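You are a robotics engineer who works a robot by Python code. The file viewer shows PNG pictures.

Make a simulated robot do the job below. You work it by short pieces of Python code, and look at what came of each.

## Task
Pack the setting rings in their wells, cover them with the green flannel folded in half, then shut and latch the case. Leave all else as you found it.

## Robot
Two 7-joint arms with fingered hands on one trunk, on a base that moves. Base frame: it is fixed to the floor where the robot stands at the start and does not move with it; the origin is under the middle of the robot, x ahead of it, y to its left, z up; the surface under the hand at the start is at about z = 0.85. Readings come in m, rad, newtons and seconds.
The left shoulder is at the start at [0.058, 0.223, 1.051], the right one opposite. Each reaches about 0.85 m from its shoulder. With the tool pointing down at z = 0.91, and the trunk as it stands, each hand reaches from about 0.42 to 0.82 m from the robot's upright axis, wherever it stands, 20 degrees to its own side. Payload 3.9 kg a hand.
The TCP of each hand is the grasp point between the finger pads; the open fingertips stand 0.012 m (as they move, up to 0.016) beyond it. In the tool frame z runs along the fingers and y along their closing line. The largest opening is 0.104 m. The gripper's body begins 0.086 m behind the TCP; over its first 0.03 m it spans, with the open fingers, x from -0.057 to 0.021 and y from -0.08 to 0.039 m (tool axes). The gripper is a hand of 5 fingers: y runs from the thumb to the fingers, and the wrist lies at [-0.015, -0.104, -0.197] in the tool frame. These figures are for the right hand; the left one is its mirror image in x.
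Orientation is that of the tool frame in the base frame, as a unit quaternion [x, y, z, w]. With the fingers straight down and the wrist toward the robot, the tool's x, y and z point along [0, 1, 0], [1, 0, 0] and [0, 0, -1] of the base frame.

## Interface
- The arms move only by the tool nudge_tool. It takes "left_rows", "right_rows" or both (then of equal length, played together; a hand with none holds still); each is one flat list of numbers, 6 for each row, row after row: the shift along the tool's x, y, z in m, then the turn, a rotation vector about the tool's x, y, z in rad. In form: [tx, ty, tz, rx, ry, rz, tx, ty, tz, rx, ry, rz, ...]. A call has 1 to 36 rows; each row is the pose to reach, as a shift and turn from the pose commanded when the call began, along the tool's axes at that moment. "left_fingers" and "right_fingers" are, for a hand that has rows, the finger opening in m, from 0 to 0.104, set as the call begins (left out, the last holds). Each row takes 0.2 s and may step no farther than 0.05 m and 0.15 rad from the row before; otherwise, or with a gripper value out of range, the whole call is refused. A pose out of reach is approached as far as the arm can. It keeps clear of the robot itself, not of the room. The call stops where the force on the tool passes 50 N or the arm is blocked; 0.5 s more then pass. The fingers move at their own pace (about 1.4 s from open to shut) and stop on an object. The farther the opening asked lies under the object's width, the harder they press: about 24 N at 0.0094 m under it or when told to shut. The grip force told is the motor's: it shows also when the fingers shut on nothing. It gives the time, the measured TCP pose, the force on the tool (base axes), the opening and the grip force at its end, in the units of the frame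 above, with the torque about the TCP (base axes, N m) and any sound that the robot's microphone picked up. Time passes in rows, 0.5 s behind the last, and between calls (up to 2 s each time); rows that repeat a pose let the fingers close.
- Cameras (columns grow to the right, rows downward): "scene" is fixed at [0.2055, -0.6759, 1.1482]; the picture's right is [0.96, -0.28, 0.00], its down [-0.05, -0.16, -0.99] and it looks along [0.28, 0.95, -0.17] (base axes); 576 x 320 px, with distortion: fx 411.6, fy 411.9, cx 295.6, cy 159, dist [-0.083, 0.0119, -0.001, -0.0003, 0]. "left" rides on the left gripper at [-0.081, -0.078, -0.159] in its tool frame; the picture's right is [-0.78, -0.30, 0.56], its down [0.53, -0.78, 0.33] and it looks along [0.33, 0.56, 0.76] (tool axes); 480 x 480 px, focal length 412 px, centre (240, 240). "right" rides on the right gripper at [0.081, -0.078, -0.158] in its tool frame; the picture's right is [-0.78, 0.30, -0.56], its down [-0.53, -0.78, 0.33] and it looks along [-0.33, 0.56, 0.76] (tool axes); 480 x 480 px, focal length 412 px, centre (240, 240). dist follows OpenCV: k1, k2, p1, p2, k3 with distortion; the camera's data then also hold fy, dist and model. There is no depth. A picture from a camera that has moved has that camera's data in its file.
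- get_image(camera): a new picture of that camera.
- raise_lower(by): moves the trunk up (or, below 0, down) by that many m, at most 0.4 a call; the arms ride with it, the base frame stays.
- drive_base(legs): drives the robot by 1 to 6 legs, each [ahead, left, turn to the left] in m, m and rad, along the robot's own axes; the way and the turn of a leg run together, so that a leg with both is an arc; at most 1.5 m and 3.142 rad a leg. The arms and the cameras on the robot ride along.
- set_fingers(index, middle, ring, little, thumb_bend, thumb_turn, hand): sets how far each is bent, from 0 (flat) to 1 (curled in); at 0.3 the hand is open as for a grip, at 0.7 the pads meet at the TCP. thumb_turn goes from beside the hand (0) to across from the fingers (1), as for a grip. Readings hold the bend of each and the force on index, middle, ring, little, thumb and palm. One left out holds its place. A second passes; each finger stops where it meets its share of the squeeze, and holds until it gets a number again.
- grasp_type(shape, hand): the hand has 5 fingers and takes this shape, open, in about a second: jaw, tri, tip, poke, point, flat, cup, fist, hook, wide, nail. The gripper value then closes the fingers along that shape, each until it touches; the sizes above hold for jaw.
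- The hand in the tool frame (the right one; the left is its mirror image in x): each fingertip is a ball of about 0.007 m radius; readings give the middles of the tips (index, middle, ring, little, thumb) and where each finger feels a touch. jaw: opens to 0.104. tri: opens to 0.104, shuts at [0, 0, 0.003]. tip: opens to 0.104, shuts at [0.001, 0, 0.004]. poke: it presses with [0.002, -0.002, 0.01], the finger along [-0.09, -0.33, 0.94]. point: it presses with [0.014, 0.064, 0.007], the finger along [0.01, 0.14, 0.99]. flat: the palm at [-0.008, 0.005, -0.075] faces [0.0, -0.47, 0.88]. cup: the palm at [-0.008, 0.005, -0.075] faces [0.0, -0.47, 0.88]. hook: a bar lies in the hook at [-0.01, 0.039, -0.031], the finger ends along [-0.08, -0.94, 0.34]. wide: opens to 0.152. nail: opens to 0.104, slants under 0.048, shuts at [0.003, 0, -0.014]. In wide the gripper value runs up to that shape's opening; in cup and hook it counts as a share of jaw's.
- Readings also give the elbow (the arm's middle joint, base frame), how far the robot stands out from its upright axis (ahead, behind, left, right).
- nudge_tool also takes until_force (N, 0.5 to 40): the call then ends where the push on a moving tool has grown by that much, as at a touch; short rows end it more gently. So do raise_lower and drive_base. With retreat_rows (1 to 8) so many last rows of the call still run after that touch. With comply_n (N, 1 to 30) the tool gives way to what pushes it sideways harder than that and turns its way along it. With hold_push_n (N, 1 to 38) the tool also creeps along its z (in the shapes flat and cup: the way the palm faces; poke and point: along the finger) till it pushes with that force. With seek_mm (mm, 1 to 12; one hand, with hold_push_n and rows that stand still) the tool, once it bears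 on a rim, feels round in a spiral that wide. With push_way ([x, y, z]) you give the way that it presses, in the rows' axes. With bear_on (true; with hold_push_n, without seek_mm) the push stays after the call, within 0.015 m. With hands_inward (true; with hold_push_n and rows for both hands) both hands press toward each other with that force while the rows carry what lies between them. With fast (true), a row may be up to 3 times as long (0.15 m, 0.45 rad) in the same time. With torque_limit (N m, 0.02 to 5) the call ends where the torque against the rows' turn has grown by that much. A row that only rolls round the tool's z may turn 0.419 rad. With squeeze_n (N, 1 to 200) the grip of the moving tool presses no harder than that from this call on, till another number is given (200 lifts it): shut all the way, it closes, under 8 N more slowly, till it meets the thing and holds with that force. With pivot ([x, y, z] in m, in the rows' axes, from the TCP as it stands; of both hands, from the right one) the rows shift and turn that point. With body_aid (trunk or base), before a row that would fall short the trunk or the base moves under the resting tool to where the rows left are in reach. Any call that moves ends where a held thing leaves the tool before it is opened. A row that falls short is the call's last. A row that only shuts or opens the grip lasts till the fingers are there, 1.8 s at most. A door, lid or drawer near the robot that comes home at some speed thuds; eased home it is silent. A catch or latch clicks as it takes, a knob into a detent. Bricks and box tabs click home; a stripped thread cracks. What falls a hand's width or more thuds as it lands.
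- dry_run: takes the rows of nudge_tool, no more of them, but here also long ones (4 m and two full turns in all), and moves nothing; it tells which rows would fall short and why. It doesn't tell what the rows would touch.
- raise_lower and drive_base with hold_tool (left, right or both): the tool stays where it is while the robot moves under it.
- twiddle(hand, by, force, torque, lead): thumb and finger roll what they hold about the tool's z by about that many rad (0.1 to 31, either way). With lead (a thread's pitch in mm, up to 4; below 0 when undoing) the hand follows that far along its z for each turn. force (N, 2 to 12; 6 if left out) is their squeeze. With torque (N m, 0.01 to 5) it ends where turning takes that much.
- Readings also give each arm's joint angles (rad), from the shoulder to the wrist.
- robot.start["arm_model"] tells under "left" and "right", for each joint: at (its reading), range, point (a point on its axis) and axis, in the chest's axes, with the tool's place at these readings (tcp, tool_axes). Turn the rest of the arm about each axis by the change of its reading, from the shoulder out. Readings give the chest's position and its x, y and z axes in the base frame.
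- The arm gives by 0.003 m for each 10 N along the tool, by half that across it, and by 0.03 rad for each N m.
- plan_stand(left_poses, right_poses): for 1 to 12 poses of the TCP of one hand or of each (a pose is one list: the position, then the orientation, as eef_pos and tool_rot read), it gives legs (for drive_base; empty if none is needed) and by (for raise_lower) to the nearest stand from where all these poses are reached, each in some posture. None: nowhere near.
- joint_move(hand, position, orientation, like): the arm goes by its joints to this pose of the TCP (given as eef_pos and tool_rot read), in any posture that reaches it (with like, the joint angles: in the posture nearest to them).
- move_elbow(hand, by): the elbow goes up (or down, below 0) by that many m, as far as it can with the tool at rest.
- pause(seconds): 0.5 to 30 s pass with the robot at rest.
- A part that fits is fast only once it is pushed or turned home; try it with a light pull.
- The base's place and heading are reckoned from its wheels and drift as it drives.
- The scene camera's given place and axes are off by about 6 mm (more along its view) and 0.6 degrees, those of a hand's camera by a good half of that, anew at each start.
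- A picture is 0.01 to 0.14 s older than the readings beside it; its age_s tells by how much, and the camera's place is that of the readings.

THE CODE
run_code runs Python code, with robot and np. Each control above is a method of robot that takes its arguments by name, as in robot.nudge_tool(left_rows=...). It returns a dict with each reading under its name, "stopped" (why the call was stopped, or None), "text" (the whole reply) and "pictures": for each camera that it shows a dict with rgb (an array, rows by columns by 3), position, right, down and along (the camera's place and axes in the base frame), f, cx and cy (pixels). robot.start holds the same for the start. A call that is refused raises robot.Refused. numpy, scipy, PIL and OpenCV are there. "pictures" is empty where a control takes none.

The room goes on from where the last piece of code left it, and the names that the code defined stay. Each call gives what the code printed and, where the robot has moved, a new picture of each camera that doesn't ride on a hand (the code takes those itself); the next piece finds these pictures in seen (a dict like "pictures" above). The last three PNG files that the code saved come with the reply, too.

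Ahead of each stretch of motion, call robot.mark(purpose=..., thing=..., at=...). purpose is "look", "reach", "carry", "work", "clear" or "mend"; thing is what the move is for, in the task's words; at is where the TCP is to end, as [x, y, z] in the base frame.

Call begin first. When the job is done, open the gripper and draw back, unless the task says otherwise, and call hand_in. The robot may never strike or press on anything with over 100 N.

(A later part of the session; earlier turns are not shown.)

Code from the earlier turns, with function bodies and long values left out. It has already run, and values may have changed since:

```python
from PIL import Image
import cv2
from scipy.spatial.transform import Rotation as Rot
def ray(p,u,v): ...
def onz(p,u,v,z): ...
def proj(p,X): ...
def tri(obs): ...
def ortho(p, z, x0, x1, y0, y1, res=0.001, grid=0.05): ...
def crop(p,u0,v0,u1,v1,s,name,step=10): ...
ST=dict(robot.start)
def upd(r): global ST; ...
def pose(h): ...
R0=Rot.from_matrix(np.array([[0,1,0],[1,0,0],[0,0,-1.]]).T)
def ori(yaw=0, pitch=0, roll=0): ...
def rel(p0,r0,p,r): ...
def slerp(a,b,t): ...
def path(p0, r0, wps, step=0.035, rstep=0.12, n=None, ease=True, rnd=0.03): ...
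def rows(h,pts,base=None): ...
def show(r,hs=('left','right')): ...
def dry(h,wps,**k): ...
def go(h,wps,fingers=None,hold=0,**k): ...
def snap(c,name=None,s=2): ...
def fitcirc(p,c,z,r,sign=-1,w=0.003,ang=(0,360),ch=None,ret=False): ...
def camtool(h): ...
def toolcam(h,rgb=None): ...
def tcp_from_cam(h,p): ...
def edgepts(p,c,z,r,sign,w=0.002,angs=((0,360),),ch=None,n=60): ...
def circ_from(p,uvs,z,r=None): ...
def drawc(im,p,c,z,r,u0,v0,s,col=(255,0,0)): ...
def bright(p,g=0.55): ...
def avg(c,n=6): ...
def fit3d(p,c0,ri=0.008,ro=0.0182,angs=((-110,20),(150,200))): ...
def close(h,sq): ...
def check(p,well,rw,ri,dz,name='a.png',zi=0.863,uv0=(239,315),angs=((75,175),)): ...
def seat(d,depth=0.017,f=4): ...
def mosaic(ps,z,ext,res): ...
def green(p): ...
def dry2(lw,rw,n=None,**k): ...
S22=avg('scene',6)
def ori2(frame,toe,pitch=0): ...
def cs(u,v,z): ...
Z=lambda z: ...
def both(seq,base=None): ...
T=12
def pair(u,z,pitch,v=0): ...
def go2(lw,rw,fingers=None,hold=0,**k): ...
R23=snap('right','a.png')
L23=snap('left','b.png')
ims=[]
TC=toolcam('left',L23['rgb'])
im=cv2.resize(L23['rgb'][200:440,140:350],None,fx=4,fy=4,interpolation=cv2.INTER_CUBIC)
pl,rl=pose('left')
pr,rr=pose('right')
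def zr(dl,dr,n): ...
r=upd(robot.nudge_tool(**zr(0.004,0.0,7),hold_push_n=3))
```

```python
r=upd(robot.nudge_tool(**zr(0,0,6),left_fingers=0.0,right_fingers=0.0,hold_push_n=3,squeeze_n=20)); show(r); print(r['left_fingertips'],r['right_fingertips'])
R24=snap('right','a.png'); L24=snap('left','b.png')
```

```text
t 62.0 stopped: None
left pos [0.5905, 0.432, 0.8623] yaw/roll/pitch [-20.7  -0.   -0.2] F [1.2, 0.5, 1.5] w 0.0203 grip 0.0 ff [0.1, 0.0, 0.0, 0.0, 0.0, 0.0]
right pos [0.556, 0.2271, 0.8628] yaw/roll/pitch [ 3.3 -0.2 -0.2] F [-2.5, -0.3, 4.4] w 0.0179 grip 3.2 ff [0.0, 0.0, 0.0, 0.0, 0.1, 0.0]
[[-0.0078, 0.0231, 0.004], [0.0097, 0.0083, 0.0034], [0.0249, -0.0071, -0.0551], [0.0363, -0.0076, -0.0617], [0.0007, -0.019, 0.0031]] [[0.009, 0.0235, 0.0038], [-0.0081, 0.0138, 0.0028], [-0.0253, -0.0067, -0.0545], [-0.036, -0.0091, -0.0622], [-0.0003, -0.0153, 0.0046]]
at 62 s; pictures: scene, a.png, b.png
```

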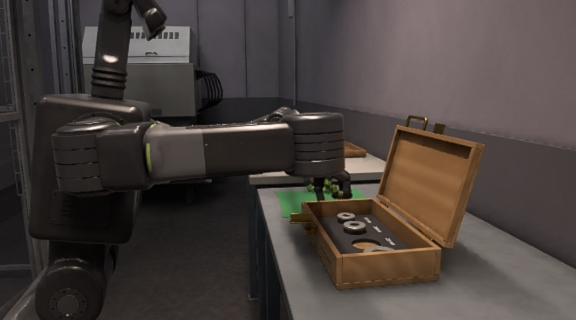

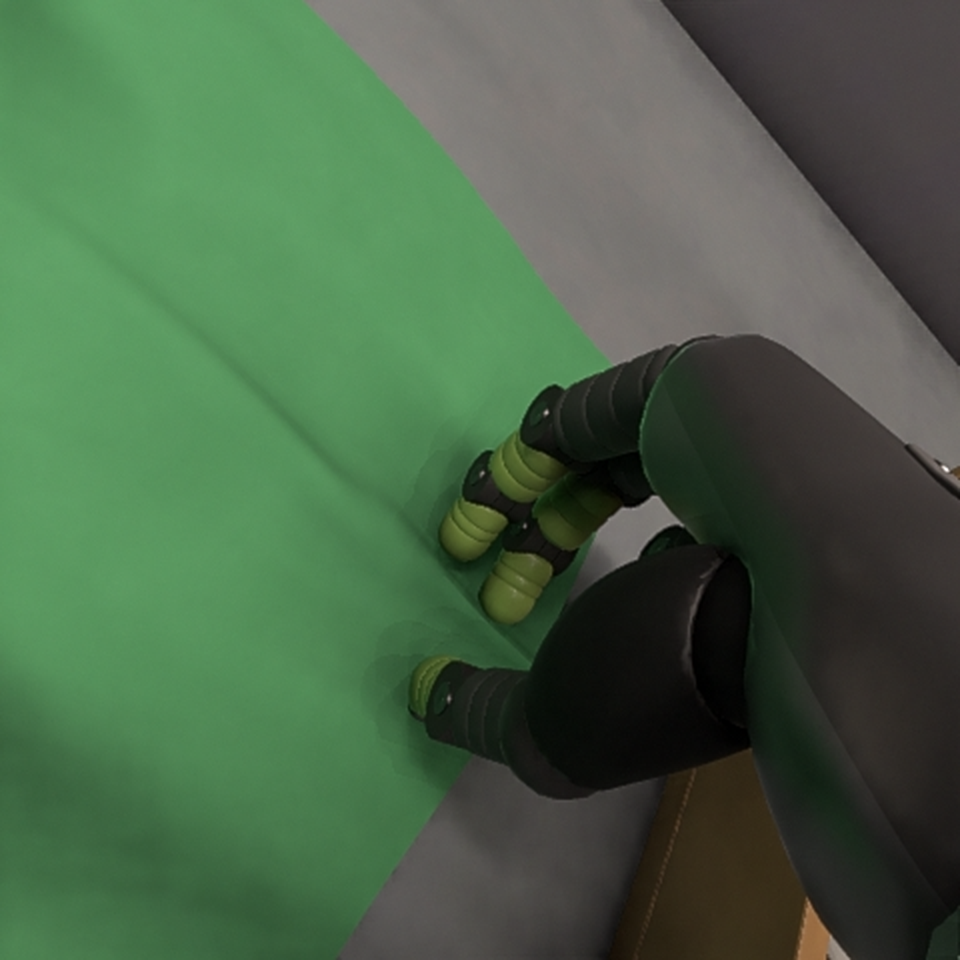

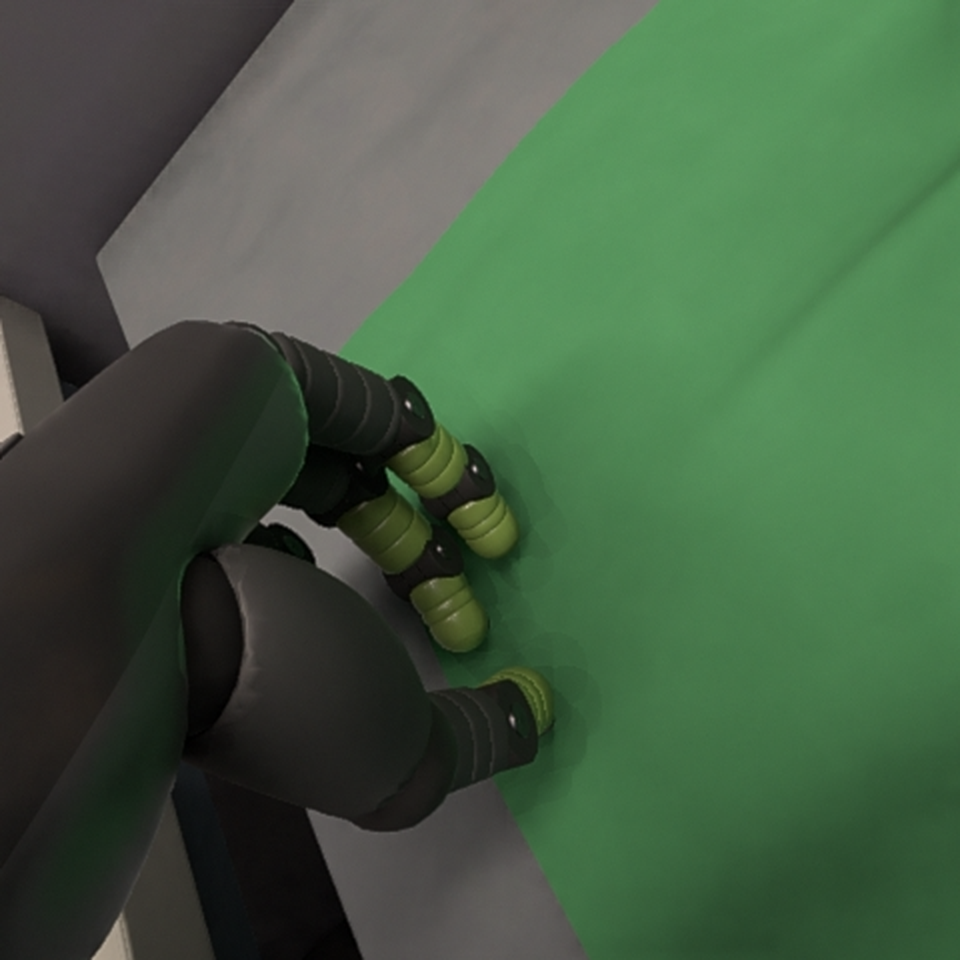

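```python
r=upd(robot.nudge_tool(**zr(0,0,8),left_fingers=0.0,right_fingers=0.0,hold_push_n=3)); show(r); print(r['left_fingertips'],r['right_fingertips'])
R25=snap('right','a.png'); L25=snap('left','b.png')
```

```text
t 64.0 stopped: stopped in row 8 (right hand): the held thing left the tool; the commanded pose is now the measured one
left pos [0.5909, 0.4309, 0.8622] yaw/roll/pitch [-20.6  -0.2   0.4] F [0.2, -0.6, 0.5] w 0.0 grip 20.3 ff [0.1, 0.1, 0.0, 0.1, 0.0, 0.1]
right pos [0.5579, 0.227, 0.8633] yaw/roll/pitch [ 3.2 -0.1  0.1] F [0.1, -0.8, 4.7] w 0.0 grip 0.0 ff [0.1, 0.0, 0.0, 0.1, 0.1, 0.0]
[[-0.0087, 0.0102, 0.0048], [0.0098, -0.0036, 0.0025], [0.0253, -0.0073, -0.0568], [0.036, -0.0082, -0.0629], [-0.0024, 0.0012, 0.0013]] [[0.01, 0.0111, 0.0034], [-0.0087, 0.001, 0.0027], [-0.0253, -0.0067, -0.0545], [-0.0356, -0.0082, -0.0617], [0.0039, 0.0026, 0.0009]]
at 65 s; pictures: scene, a.png, b.png
```

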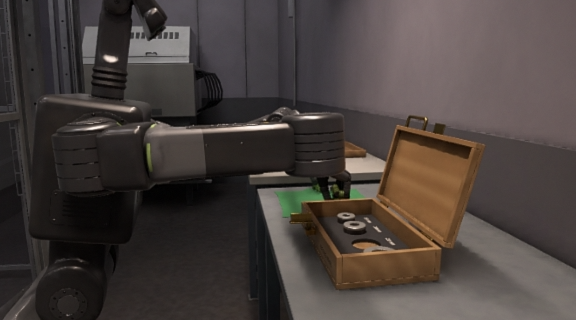

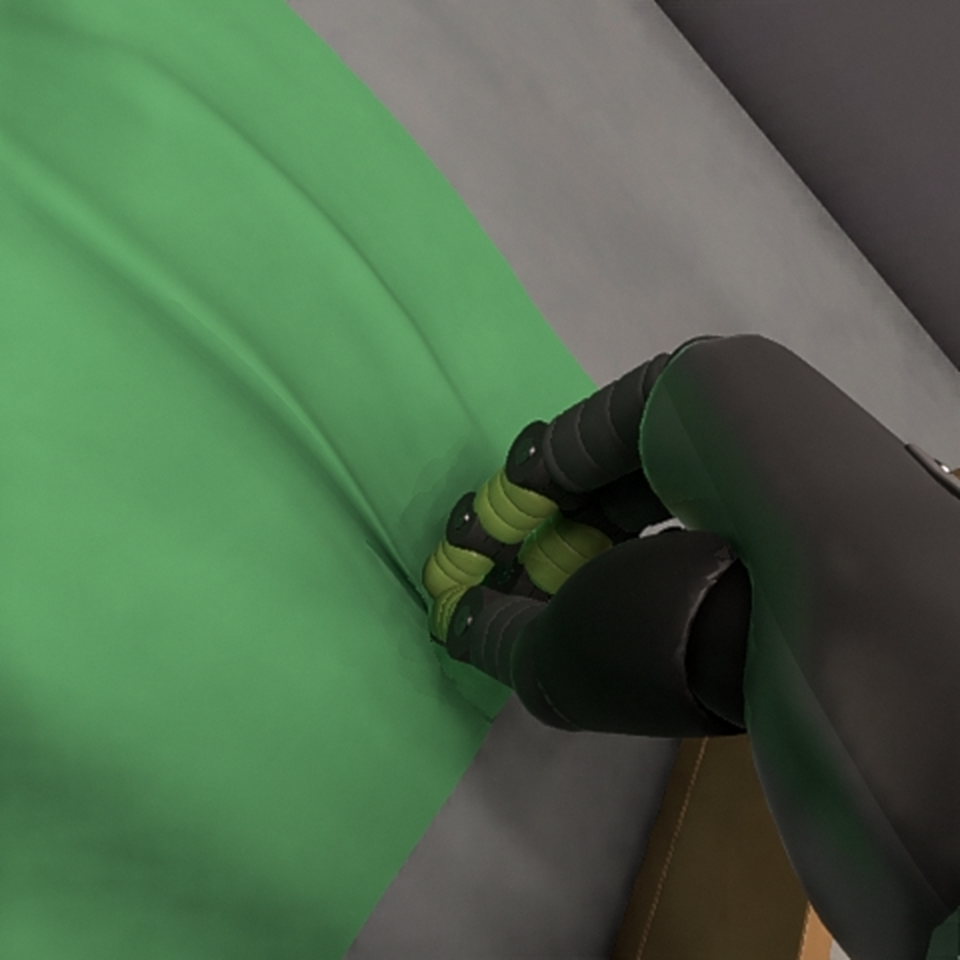

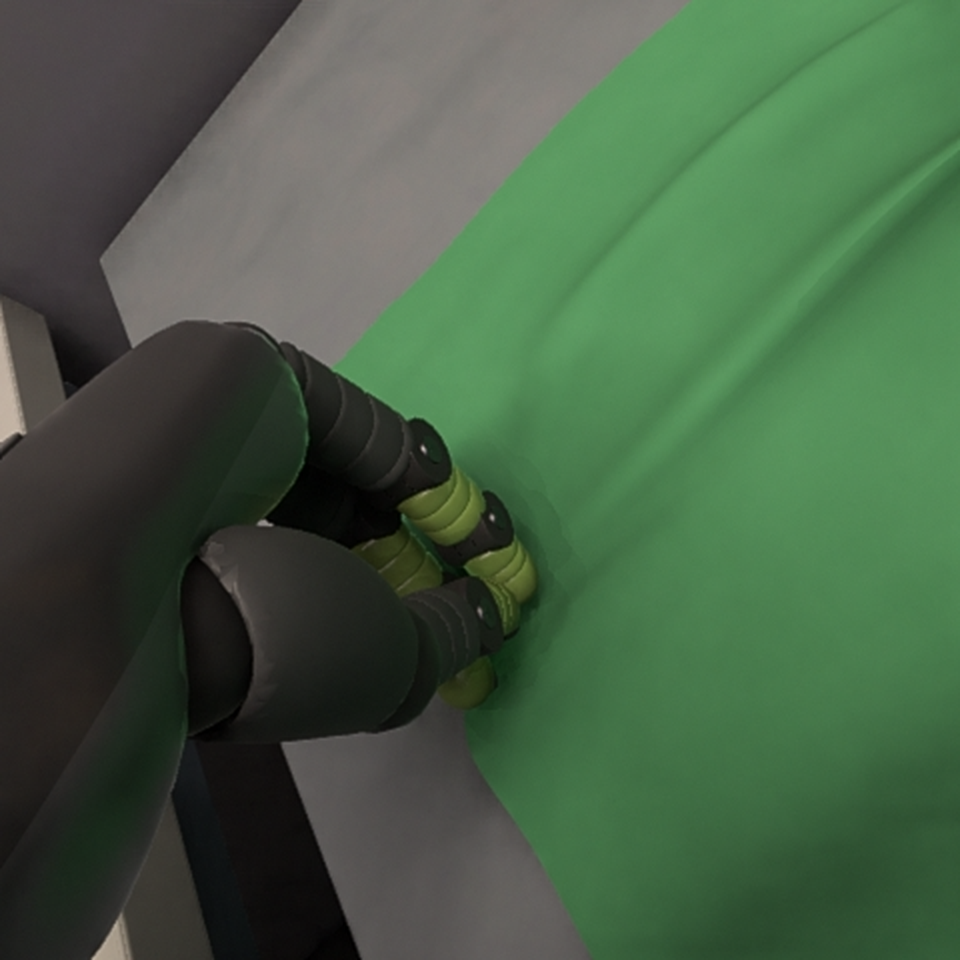

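```python
R25=avg('right',4); L25=avg('left',4)
crop(bright(R25,0.8),160,220,300,390,6,'a.png'); crop(bright(L25,0.8),180,220,320,400,6,'b.png');
print(ST['text'])
```

```text
pos spread [0. 0. 0.]
pos spread [0. 0. 0.]
clock: 64.0
left_eef_pos: [0.5909, 0.4309, 0.8622]
left_tool_rot: [0.822, 0.569, 0.001, 0.004]
left_wrist_force: [0.2, -0.6, 0.5]
left_mean force: [0.83, 0.25, 2.36]
left_moment: [0.0, -0.02, -0.02]
left_width: 0.0
left_grip_force: 20.3
left_shape: tri
left_bend: [0.68, 0.73, 0.96, 0.97, 0.7, 1.0]
left_finger forces: [0.1, 0.1, 0.0, 0.1, 0.0, 0.1]
left_fingertips: [[-0.0087, 0.0102, 0.0048], [0.0098, -0.0036, 0.0025], [0.0253, -0.0073, -0.0568], [0.036, -0.0082, -0.0629], [-0.0024, 0.0012, 0.0013]]
left_joint angles: [1.223, 0.923, -0.866, 1.791, 1.105, -1.292, 0.353]
left_elbow: [0.2695, 0.6574, 0.9664]
right_eef_pos: [0.5579, 0.227, 0.8633]
right_tool_rot: [0.687, 0.727, 0.0, 0.001]
right_wrist_force: [0.1, -0.8, 4.7]
right_mean force: [0.35, 0.24, 1.38]
right_moment: [0.04, -0.08, 0.0]
right_width: 0.0
right_grip_force: 0.0
right_shape: tri
right_bend: [0.67, 0.72, 0.95, 0.96, 0.7, 1.0]
right_finger forces: [0.1, 0.0, 0.0, 0.1, 0.1, 0.0]
right_fingertips: [[0.01, 0.0111, 0.0034], [-0.0087, 0.001, 0.0027], [-0.0253, -0.0067, -0.0545], [-0.0356, -0.0082, -0.0617], [0.0039, 0.0026, 0.0009]]
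right_joint angles: [1.777, 0.22, -1.607, 1.691, -2.176, 1.452, -1.679]
right_elbow: [0.4003, -0.0963, 1.0668]
left joints allow a turn about the tool's z of: [2.793, -2.967]
right joints allow a turn about the tool's z of: [1.745, -0.873]
trunk travel left (down, up): [-0.18, 0.212]
robot x, y, heading: [0.0218, 0.182, -0.002]
stands out: [0.618, 0.422, 0.556, 0.327]
chest position: [0.0392, 0.1836, 1.0613]
chest axes: [[0.9869, -0.0004, -0.1615], [0.0002, 1.0, -0.0012], [0.1615, 0.0012, 0.9869]]
stopped in row 8 (right hand): the held thing left the tool; the commanded pose is now the measured one
at 67 s; pictures: a.png, b.png
```

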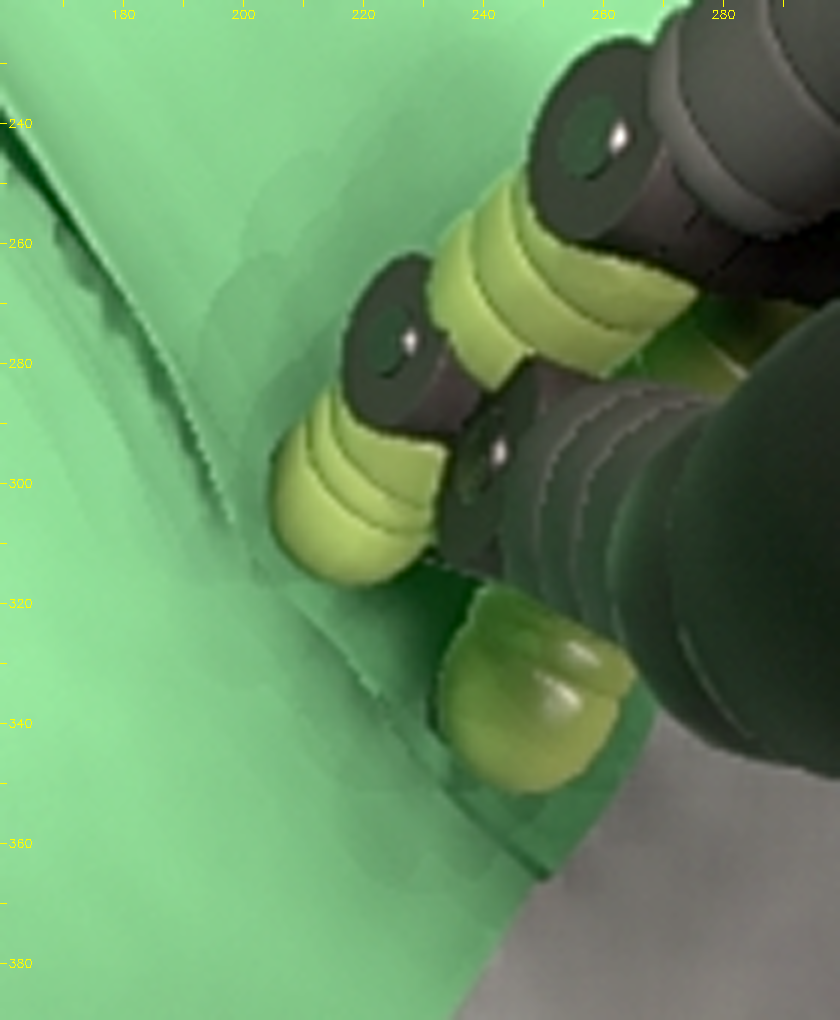

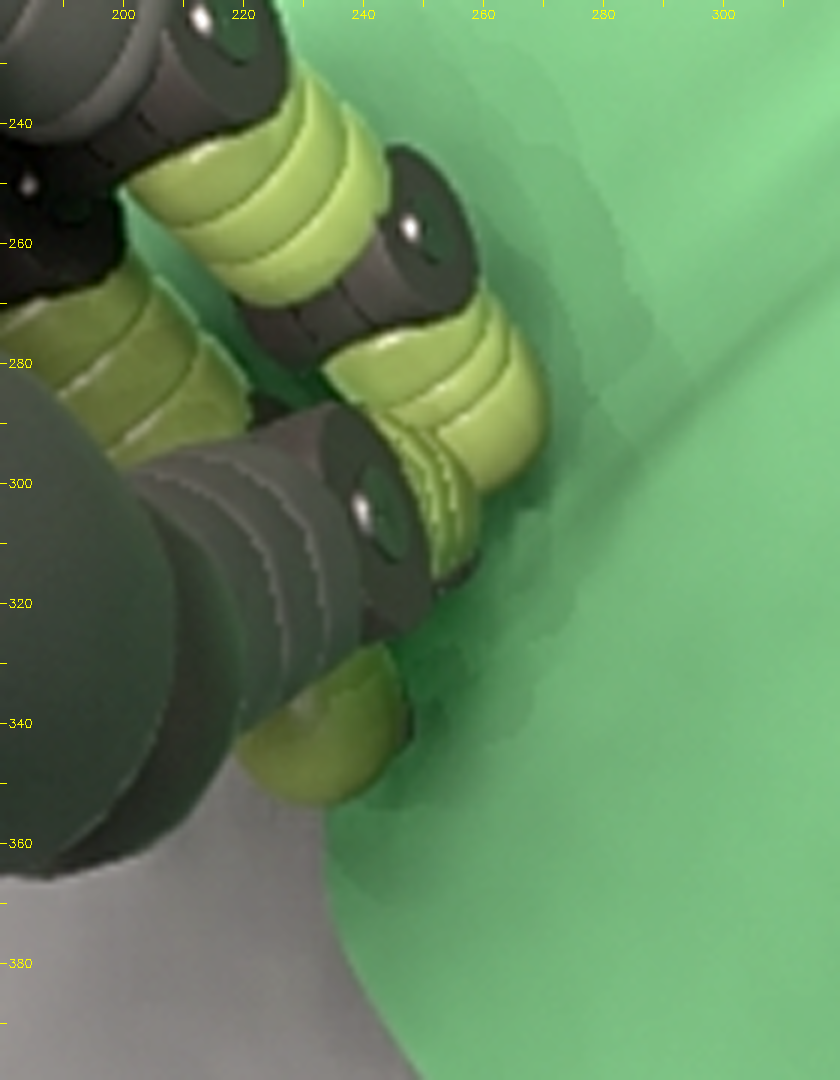

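```python
robot.mark(purpose='mend',thing='green flannel',at=[0.557,0.227,0.885])
pl,rl=pose('left');pr,rr=pose('right')
r=go2([(pl+Z(0.022),rl)],[(pr+Z(0.022),rr)],step=0.01)
R26=snap('right','a.png'); L26=snap('left','b.png'); print(r['left_fingertips'],r['right_fingertips'])
```

```text
t 68.0 stopped: None
left pos [0.5912, 0.4309, 0.8829] yaw/roll/pitch [-20.5   0.1   0.3] F [-0.1, 0.0, 0.4] w 0.0 grip 20.0 ff [0.0, 0.0, 0.0, 0.1, 0.0, 0.1]
right pos [0.5573, 0.2272, 0.8836] yaw/roll/pitch [ 3.2 -0.2 -0.1] F [0.3, -0.3, 0.6] w 0.0 grip 20.3 ff [0.1, 0.1, 0.1, 0.0, 0.0, 0.0]
[[-0.0104, 0.01, 0.0047], [0.01, -0.007, -0.0004], [0.0253, -0.0043, -0.0651], [0.0361, -0.0063, -0.0698], [-0.0009, 0.0049, -0.0002]] [[0.0092, 0.0038, 0.0038], [-0.0094, -0.0065, -0.0017], [-0.0251, -0.0055, -0.0615], [-0.0362, -0.0084, -0.0672], [0.0001, 0.0068, 0.0]]
at 68 s; pictures: scene, a.png, b.png
```

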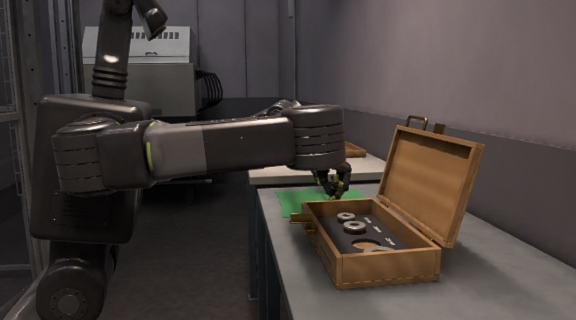

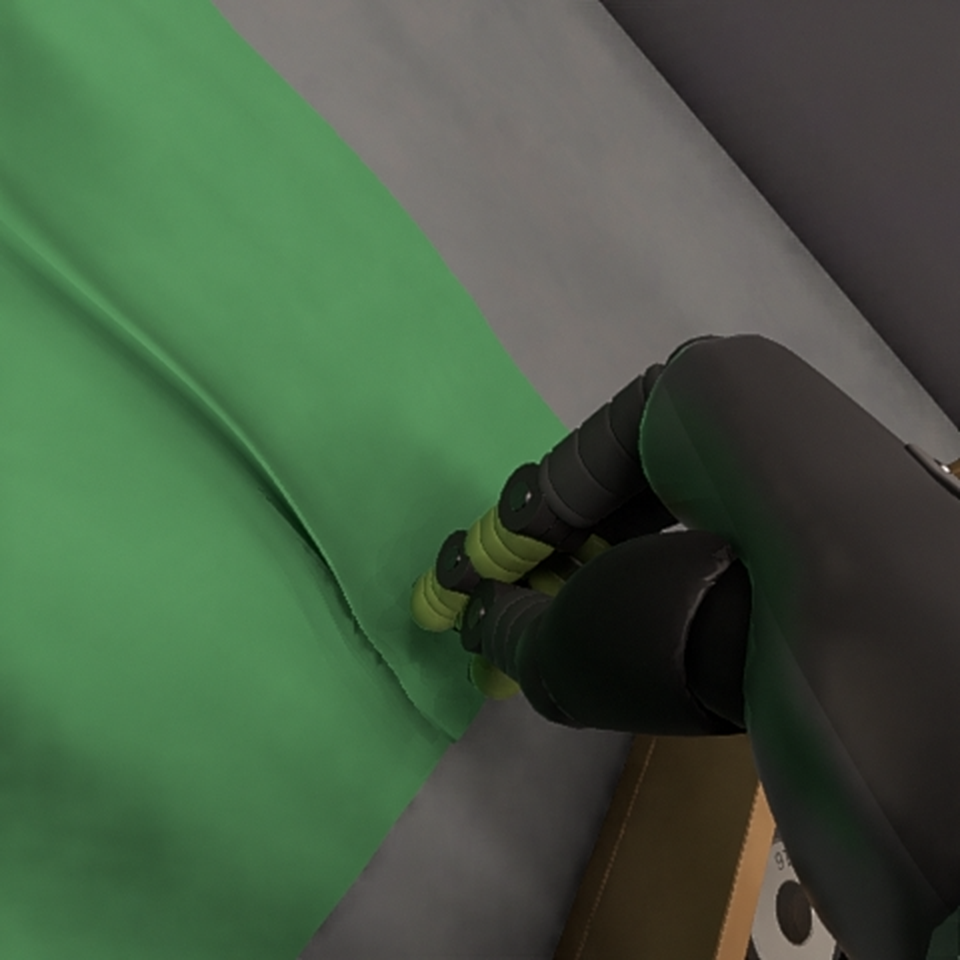

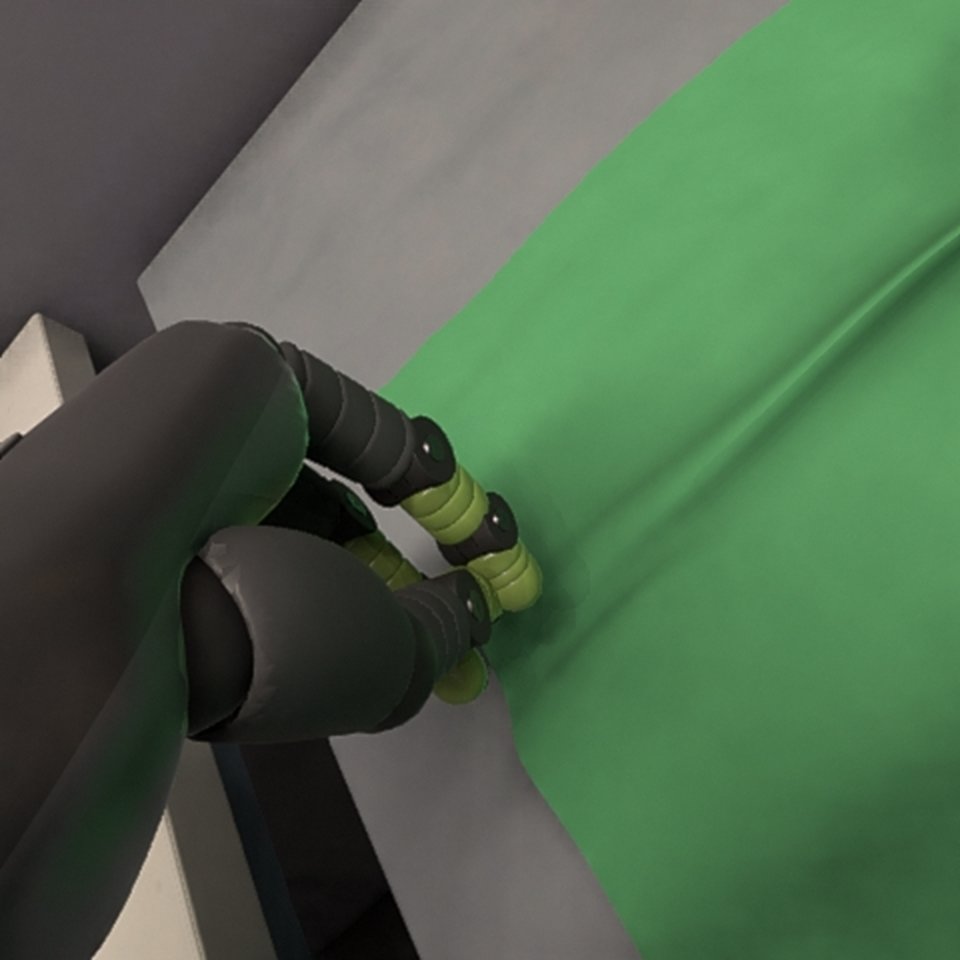

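```python
r=upd(robot.grasp_type(shape='tip',hand='right')); r=upd(robot.grasp_type(shape='tip',hand='left')); show(r)
print(r['left_fingertips'],r['right_fingertips'],r['left_bend'],r['right_bend'])
R27=avg('right',3); L27=avg('left',3); S27=avg('scene',5)
ext=(0.42,0.76,0.16,0.50)
def ov(pl_,pr_,ext,zl=0.852,zr_=0.85,res=0.0005):
    a=ortho(pl_,zl,*ext,res=res,grid=0.02); b=ortho(pr_,zr_,*ext,res=res,grid=0.02); return np.hstack([a,b])
Image.fromarray(ov(L27,R27,ext)).save('a.png')
Image.fromarray(np.hstack([ortho(S22,0.856,*ext,res=0.0006,grid=0.02),ortho(S27,0.856,*ext,res=0.0006,grid=0.02)])).save('b.png')
```

```text
t 72.3 stopped: None
left pos [0.5912, 0.4307, 0.8827] yaw/roll/pitch [-20.6   0.1   0.3] F [0.5, 0.3, -0.7] w 0.0922 grip 0.0 ff [0.0, 0.0, 0.0, 0.0, 0.0, 0.0]
right pos [0.5572, 0.2271, 0.8834] yaw/roll/pitch [ 3.2 -0.2 -0.1] F [0.2, -0.3, -0.5] w 0.0943 grip 0.0 ff [0.1, 0.0, 0.0, 0.0, 0.0, 0.0]
[[0.0003, 0.0565, 0.003], [0.0086, -0.0056, -0.045], [0.0245, -0.006, -0.0602], [0.0364, -0.0084, -0.0631], [0.0011, -0.0537, 0.0025]] [[0.0002, 0.0567, 0.0031], [-0.0094, -0.0037, -0.0458], [-0.0255, -0.0073, -0.0564], [-0.0365, -0.0088, -0.0625], [0.0005, -0.0587, 0.0006]] [0.32, 0.92, 0.98, 0.97, 0.33, 0.99] [0.32, 0.93, 0.95, 0.96, 0.35, 0.98]
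pos spread [0. 0. 0.]
pos spread [0. 0. 0.]
pos spread [0. 0. 0.]
at 73 s; pictures: scene, a.png, b.png
```

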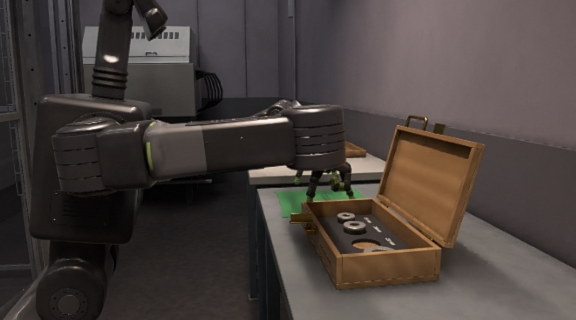

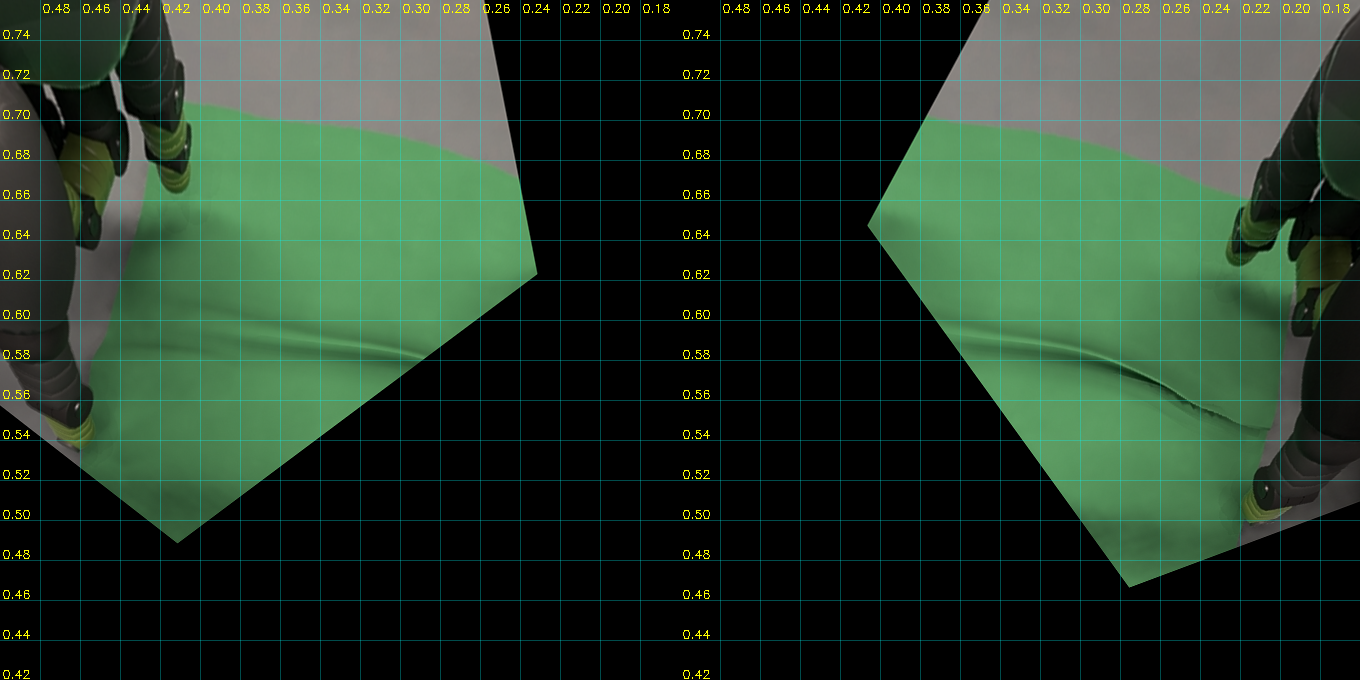

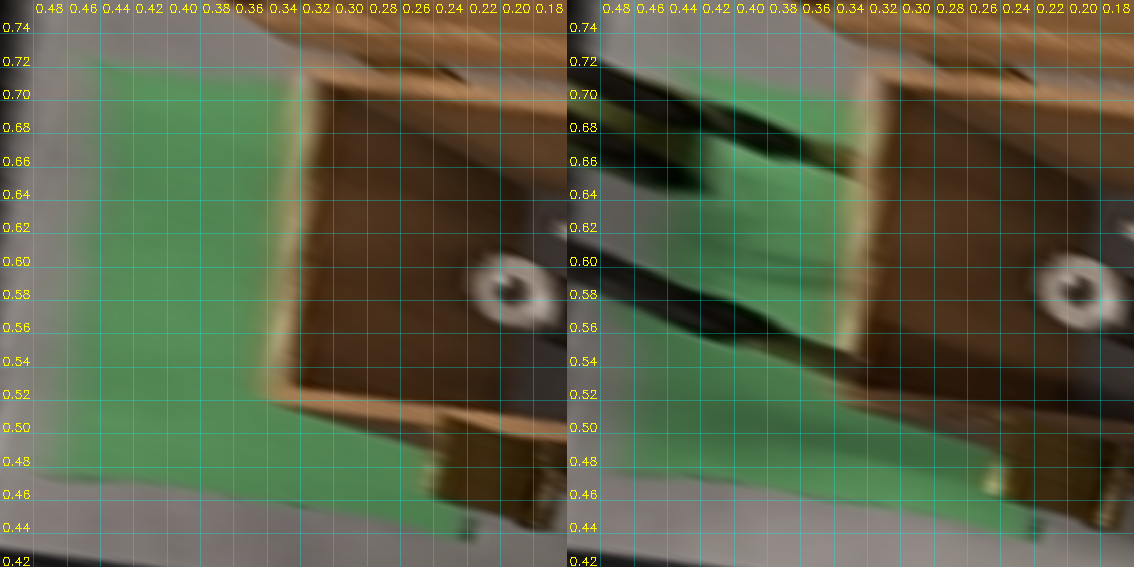

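```python
def tilt(r,deg): return r*Rot.from_euler('x',deg,degrees=True)
print(tilt(R0,2).apply([0,-0.03,0]))  # thumb should go down
robot.mark(purpose='mend',thing='green flannel',at=[0.5465,0.226,0.863])
ol=tilt(ori2(-9.5,-T),1.5); orr=tilt(ori2(-9.5,T),1.5)
r=go2([([0.590,0.429,0.866],ol)],[([0.5465,0.228,0.867],orr)],n=5,fingers=0.055)
print(r['left_fingertips'],r['right_fingertips'])
assert r['stopped'] is None
r=upd(robot.nudge_tool(**zr(0.002,0.002,6),hold_push_n=5)); show(r)
def cop(r):
    for h in('left','right'):
        R=Rot.from_quat(r[h+'_tool_rot']); F=R.inv().apply(r.get(h+'_mean force',r[h+'_wrist_force'])); M=R.inv().apply(r[h+'_moment'])
        print(h,'F tool',F,'M tool',M,'centre of push y',round(M[0]/F[2],4),'tips',r[h+'_fingertips'][0],r[h+'_fingertips'][4])
cop(r)
```

```text
[-0.03   0.     0.001]
t 74.6 stopped: None
left pos [0.5905, 0.4298, 0.8668] yaw/roll/pitch [-21.3  -0.   -1.4] F [-0.3, -0.4, 0.4] w 0.0566 grip 0.1 ff [0.0, 0.0, 0.0, 0.0, 0.0, 0.0]
right pos [0.546, 0.2273, 0.8672] yaw/roll/pitch [ 2.8  0.1 -1.1] F [-0.4, 1.2, 0.0] w 0.0536 grip 0.0 ff [0.0, 0.1, 0.1, 0.0, 0.1, 0.0]
[[-0.0002, 0.0348, 0.004], [0.0087, -0.0045, -0.0466], [0.0256, -0.0065, -0.0556], [0.0363, -0.008, -0.0621], [0.0, -0.0353, 0.0028]] [[0.0003, 0.0345, 0.0031], [-0.0094, -0.0037, -0.0458], [-0.0252, -0.0065, -0.0549], [-0.0365, -0.0088, -0.0625], [-0.0006, -0.035, 0.0028]]
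t 76.3 stopped: None
left pos [0.5914, 0.4291, 0.8631] yaw/roll/pitch [-21.3   0.1  -0.8] F [2.4, -1.2, 4.1] w 0.0489 grip 0.9 ff [1.2, 0.0, 0.0, 0.0, 0.1, 0.1]
right pos [0.5456, 0.2266, 0.8634] yaw/roll/pitch [ 2.8  0.2 -1. ] F [-1.4, -0.4, 5.5] w 0.0557 grip 0.0 ff [4.3, 0.0, 0.0, 0.1, 0.0, 0.1]
left_touch [[-0.0028, 0.0362, 0.0123], None, None, None, None]
right_touch [[0.0034, 0.037, 0.0116], None, None, None, None]
left F tool [-0.2116  1.4557 -3.53  ] M tool [-0.2021 -0.0495  0.0303] centre of push y 0.0572 tips [0.0001, 0.0331, 0.0041] [-0.0001, -0.0299, 0.0025]
right F tool [-0.5319 -0.5593 -4.873 ] M tool [-0.1794 -0.018   0.0397] centre of push y 0.0368 tips [0.0003, 0.0345, 0.0031] [0.0, -0.0361, 0.0029]
at 76 s; pictures: scene
```

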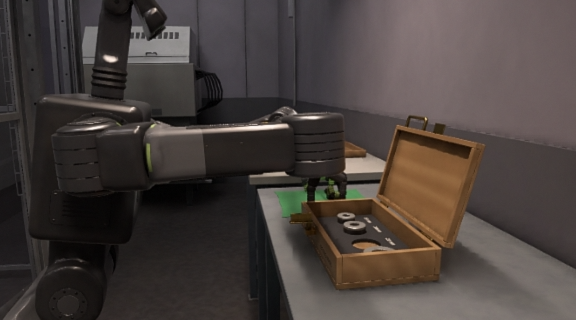

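```python
def tiltrows(dl,dr,n=3,hold=3,dz=0.0):
    f=lambda d:[x for i in list(range(1,n+1))+[n]*hold for x in [0,0,dz*i/n,np.radians(-d)*i/n,0,0]]
    return dict(left_rows=f(dl),right_rows=f(dr))
r=upd(robot.nudge_tool(**tiltrows(2.6,2.6),hold_push_n=5)); show(r); cop(r)
```

```text
t 77.8 stopped: None
left pos [0.5895, 0.429, 0.8626] yaw/roll/pitch [-21.4  -0.1   0.9] F [1.0, -0.2, 3.7] w 0.0453 grip 0.8 ff [0.0, 0.0, 0.0, 0.0, 0.0, 0.0]
right pos [0.5453, 0.2269, 0.8637] yaw/roll/pitch [2.8 0.1 1. ] F [0.1, -1.1, 4.7] w 0.056 grip 0.0 ff [0.1, 0.0, 0.0, 0.0, 0.1, 0.0]
left F tool [-0.0555  0.4288 -5.4337] M tool [ 0.1433 -0.0454 -0.0109] centre of push y -0.0264 tips [0.0002, 0.0285, 0.0039] [-0.0001, -0.0299, 0.0025]
right F tool [-0.4868 -0.0794 -6.1634] M tool [ 0.1394  0.0171 -0.0194] centre of push y -0.0226 tips [-0.0005, 0.0345, 0.004] [0.0, -0.0361, 0.0029]
at 78 s; pictures: scene
```

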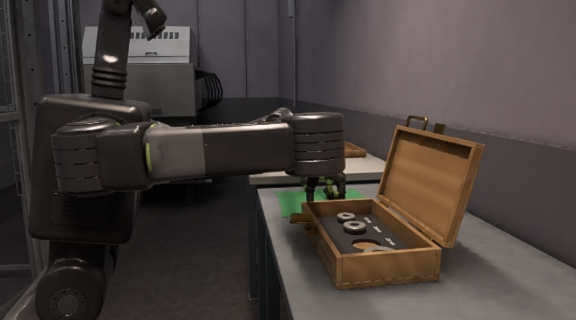

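```python
robot.mark(purpose='work',thing='green flannel',at=[0.5455,0.227,0.863])
r=upd(robot.nudge_tool(**tiltrows(-0.3,-0.4,n=1,hold=6,dz=0.0008),hold_push_n=8,left_fingers=0.025,right_fingers=0.025)); show(r); cop(r)
R28=snap('right','a.png'); L28=snap('left','b.png')
```

```text
t 79.8 stopped: None
left pos [0.5888, 0.4306, 0.8607] yaw/roll/pitch [-21.4  -0.1   1.2] F [-1.3, -0.4, 10.9] w 0.0102 grip 0.3 ff [0.3, 0.0, 0.0, 0.0, 1.5, 0.1]
right pos [0.545, 0.2284, 0.8611] yaw/roll/pitch [2.8 0.3 1.1] F [-0.2, 1.6, 10.5] w 0.0115 grip 0.6 ff [0.7, 0.1, 0.1, 0.1, 0.6, 0.0]
left_touch [None, None, None, None, [-0.0041, -0.0096, 0.0111]]
right_touch [[0.0039, 0.0073, 0.0109], None, None, None, [0.0041, -0.0124, 0.011]]
left F tool [-0.8672 -1.449  -7.3096] M tool [ 0.0389  0.0174 -0.0197] centre of push y -0.0053 tips [-0.0006, 0.0063, 0.0026] [-0.0014, -0.0079, 0.0013]
right F tool [ 0.5165 -1.4035 -6.2866] M tool [0.059  0.0229 0.0008] centre of push y -0.0094 tips [0.002, 0.0068, 0.0041] [0.0009, -0.0096, 0.0015]
at 80 s; pictures: scene, a.png, b.png
```

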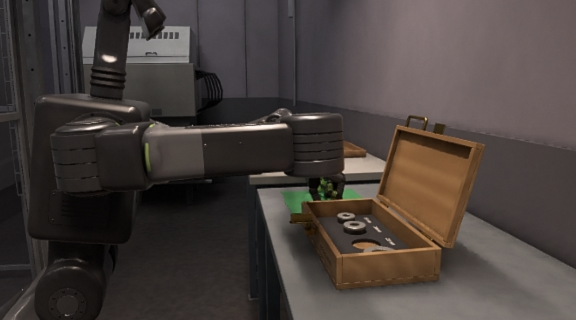

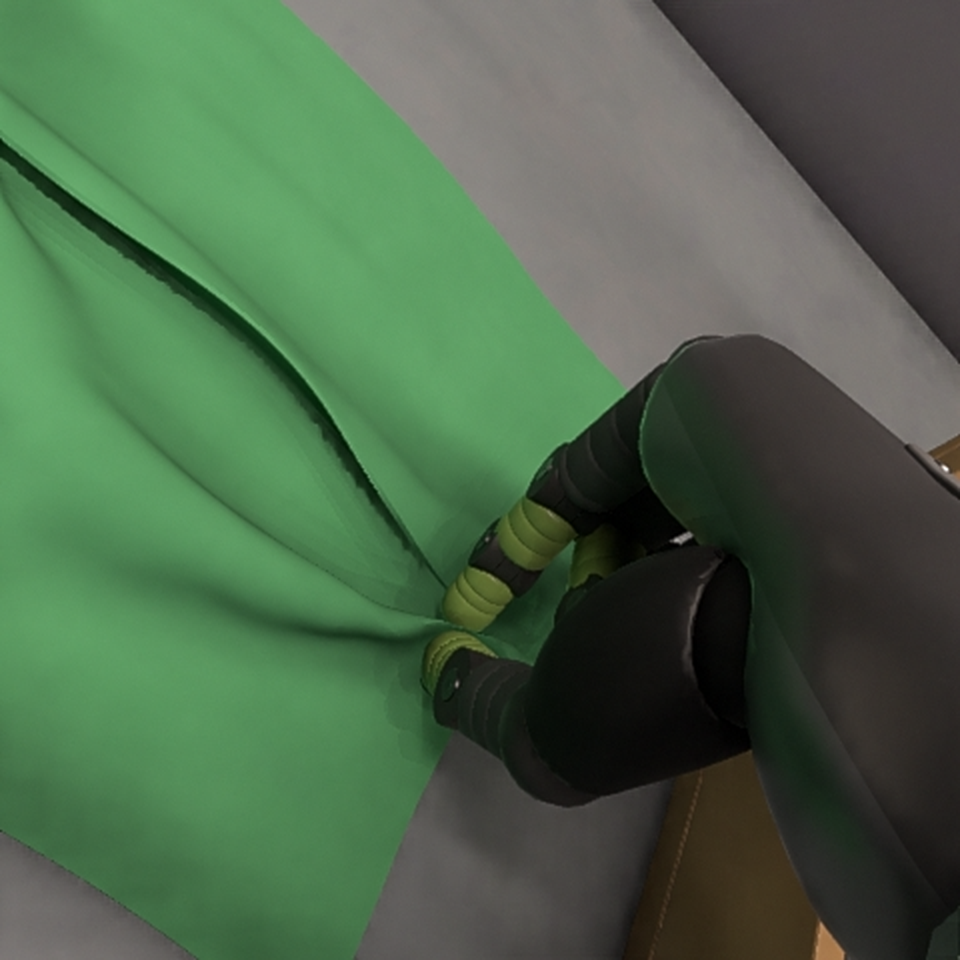

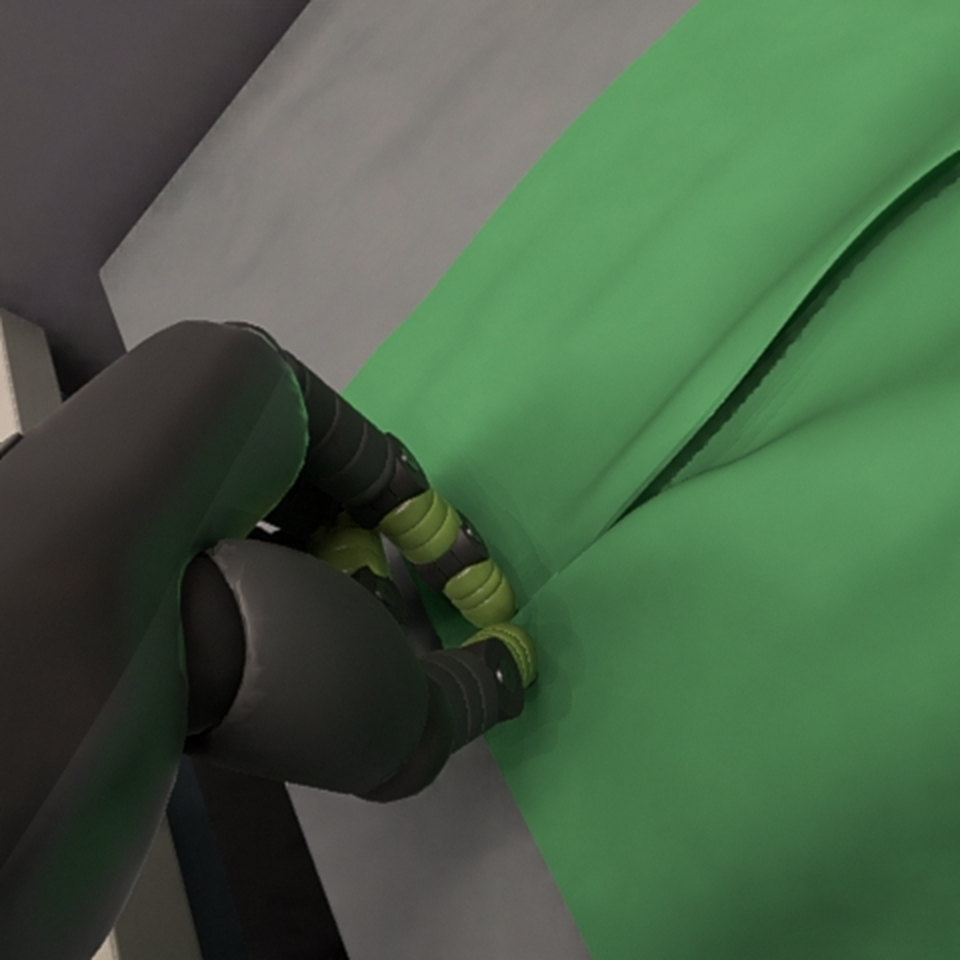

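```python
r=upd(robot.nudge_tool(**zr(0,0,4),hold_push_n=6,left_fingers=0.0,right_fingers=0.0,squeeze_n=16)); show(r); cop(r)
R29=snap('right'); L29=snap('left')
Image.fromarray(np.hstack([crop(bright(L29,0.8),190,250,320,380,5,'c.png'),crop(bright(R29,0.8),160,250,290,380,5,'c.png')])).save('c.png')
if r['stopped'] is None:
    pl,rl=pose('left');pr,rr=pose('right')
    r=go2([(pl+Z(0.028),rl)],[(pr+Z(0.028),rr)],step=0.008); print(r['left_fingertips'],r['right_fingertips'])
    R30=snap('right','a.png'); L30=snap('left','b.png')
```

```text
t 81.3 stopped: None
left pos [0.5906, 0.4302, 0.8603] yaw/roll/pitch [-21.4  -0.    1.2] F [0.6, 1.2, 6.3] w 0.009 grip 16.7 ff [0.0, 0.0, 0.0, 0.1, 0.0, 0.0]
right pos [0.5445, 0.2285, 0.8612] yaw/roll/pitch [2.9 0.3 1.1] F [-1.0, 3.2, 5.4] w 0.0069 grip 15.6 ff [0.0, 0.0, 0.0, 0.1, 0.1, 0.0]
left F tool [ 1.6966  0.0208 -5.9613] M tool [-0.0166 -0.0154  0.0197] centre of push y 0.0028 tips [-0.0053, 0.0064, 0.0009] [-0.0031, -0.0071, 0.0013]
right F tool [ 2.1309 -1.4307 -5.7488] M tool [0.0379 0.042  0.001 ] centre of push y -0.0066 tips [0.0027, 0.0052, 0.0025] [-0.0004, -0.008, 0.0015]
t 83.2 stopped: stopped in row 5 (left hand): the held thing left the tool; the commanded pose is now the measured one
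left pos [0.591, 0.4302, 0.8858] yaw/roll/pitch [-21.3  -0.    0.8] F [-0.7, 0.3, -0.4] w 0.0001 grip 8.7 ff [0.0, 0.0, 0.0, 0.0, 0.0, 0.0]
right pos [0.5467, 0.2277, 0.8869] yaw/roll/pitch [2.9 0.1 0.9] F [0.3, 0.5, 0.4] w 0.0033 grip 16.1 ff [0.0, 0.1, 0.0, 0.0, 0.0, 0.0]
[[-0.0013, 0.007, 0.0046], [0.0086, -0.0045, -0.0463], [0.0245, -0.0063, -0.0565], [0.0359, -0.0086, -0.0622], [-0.0004, -0.0059, 0.0028]] [[0.0022, 0.0041, 0.0032], [-0.0081, -0.0024, -0.0588], [-0.0252, -0.0054, -0.0655], [-0.0366, -0.0051, -0.0696], [-0.0011, -0.0085, 0.0019]]
at 83 s; pictures: scene, c.png, a.png, b.png
```

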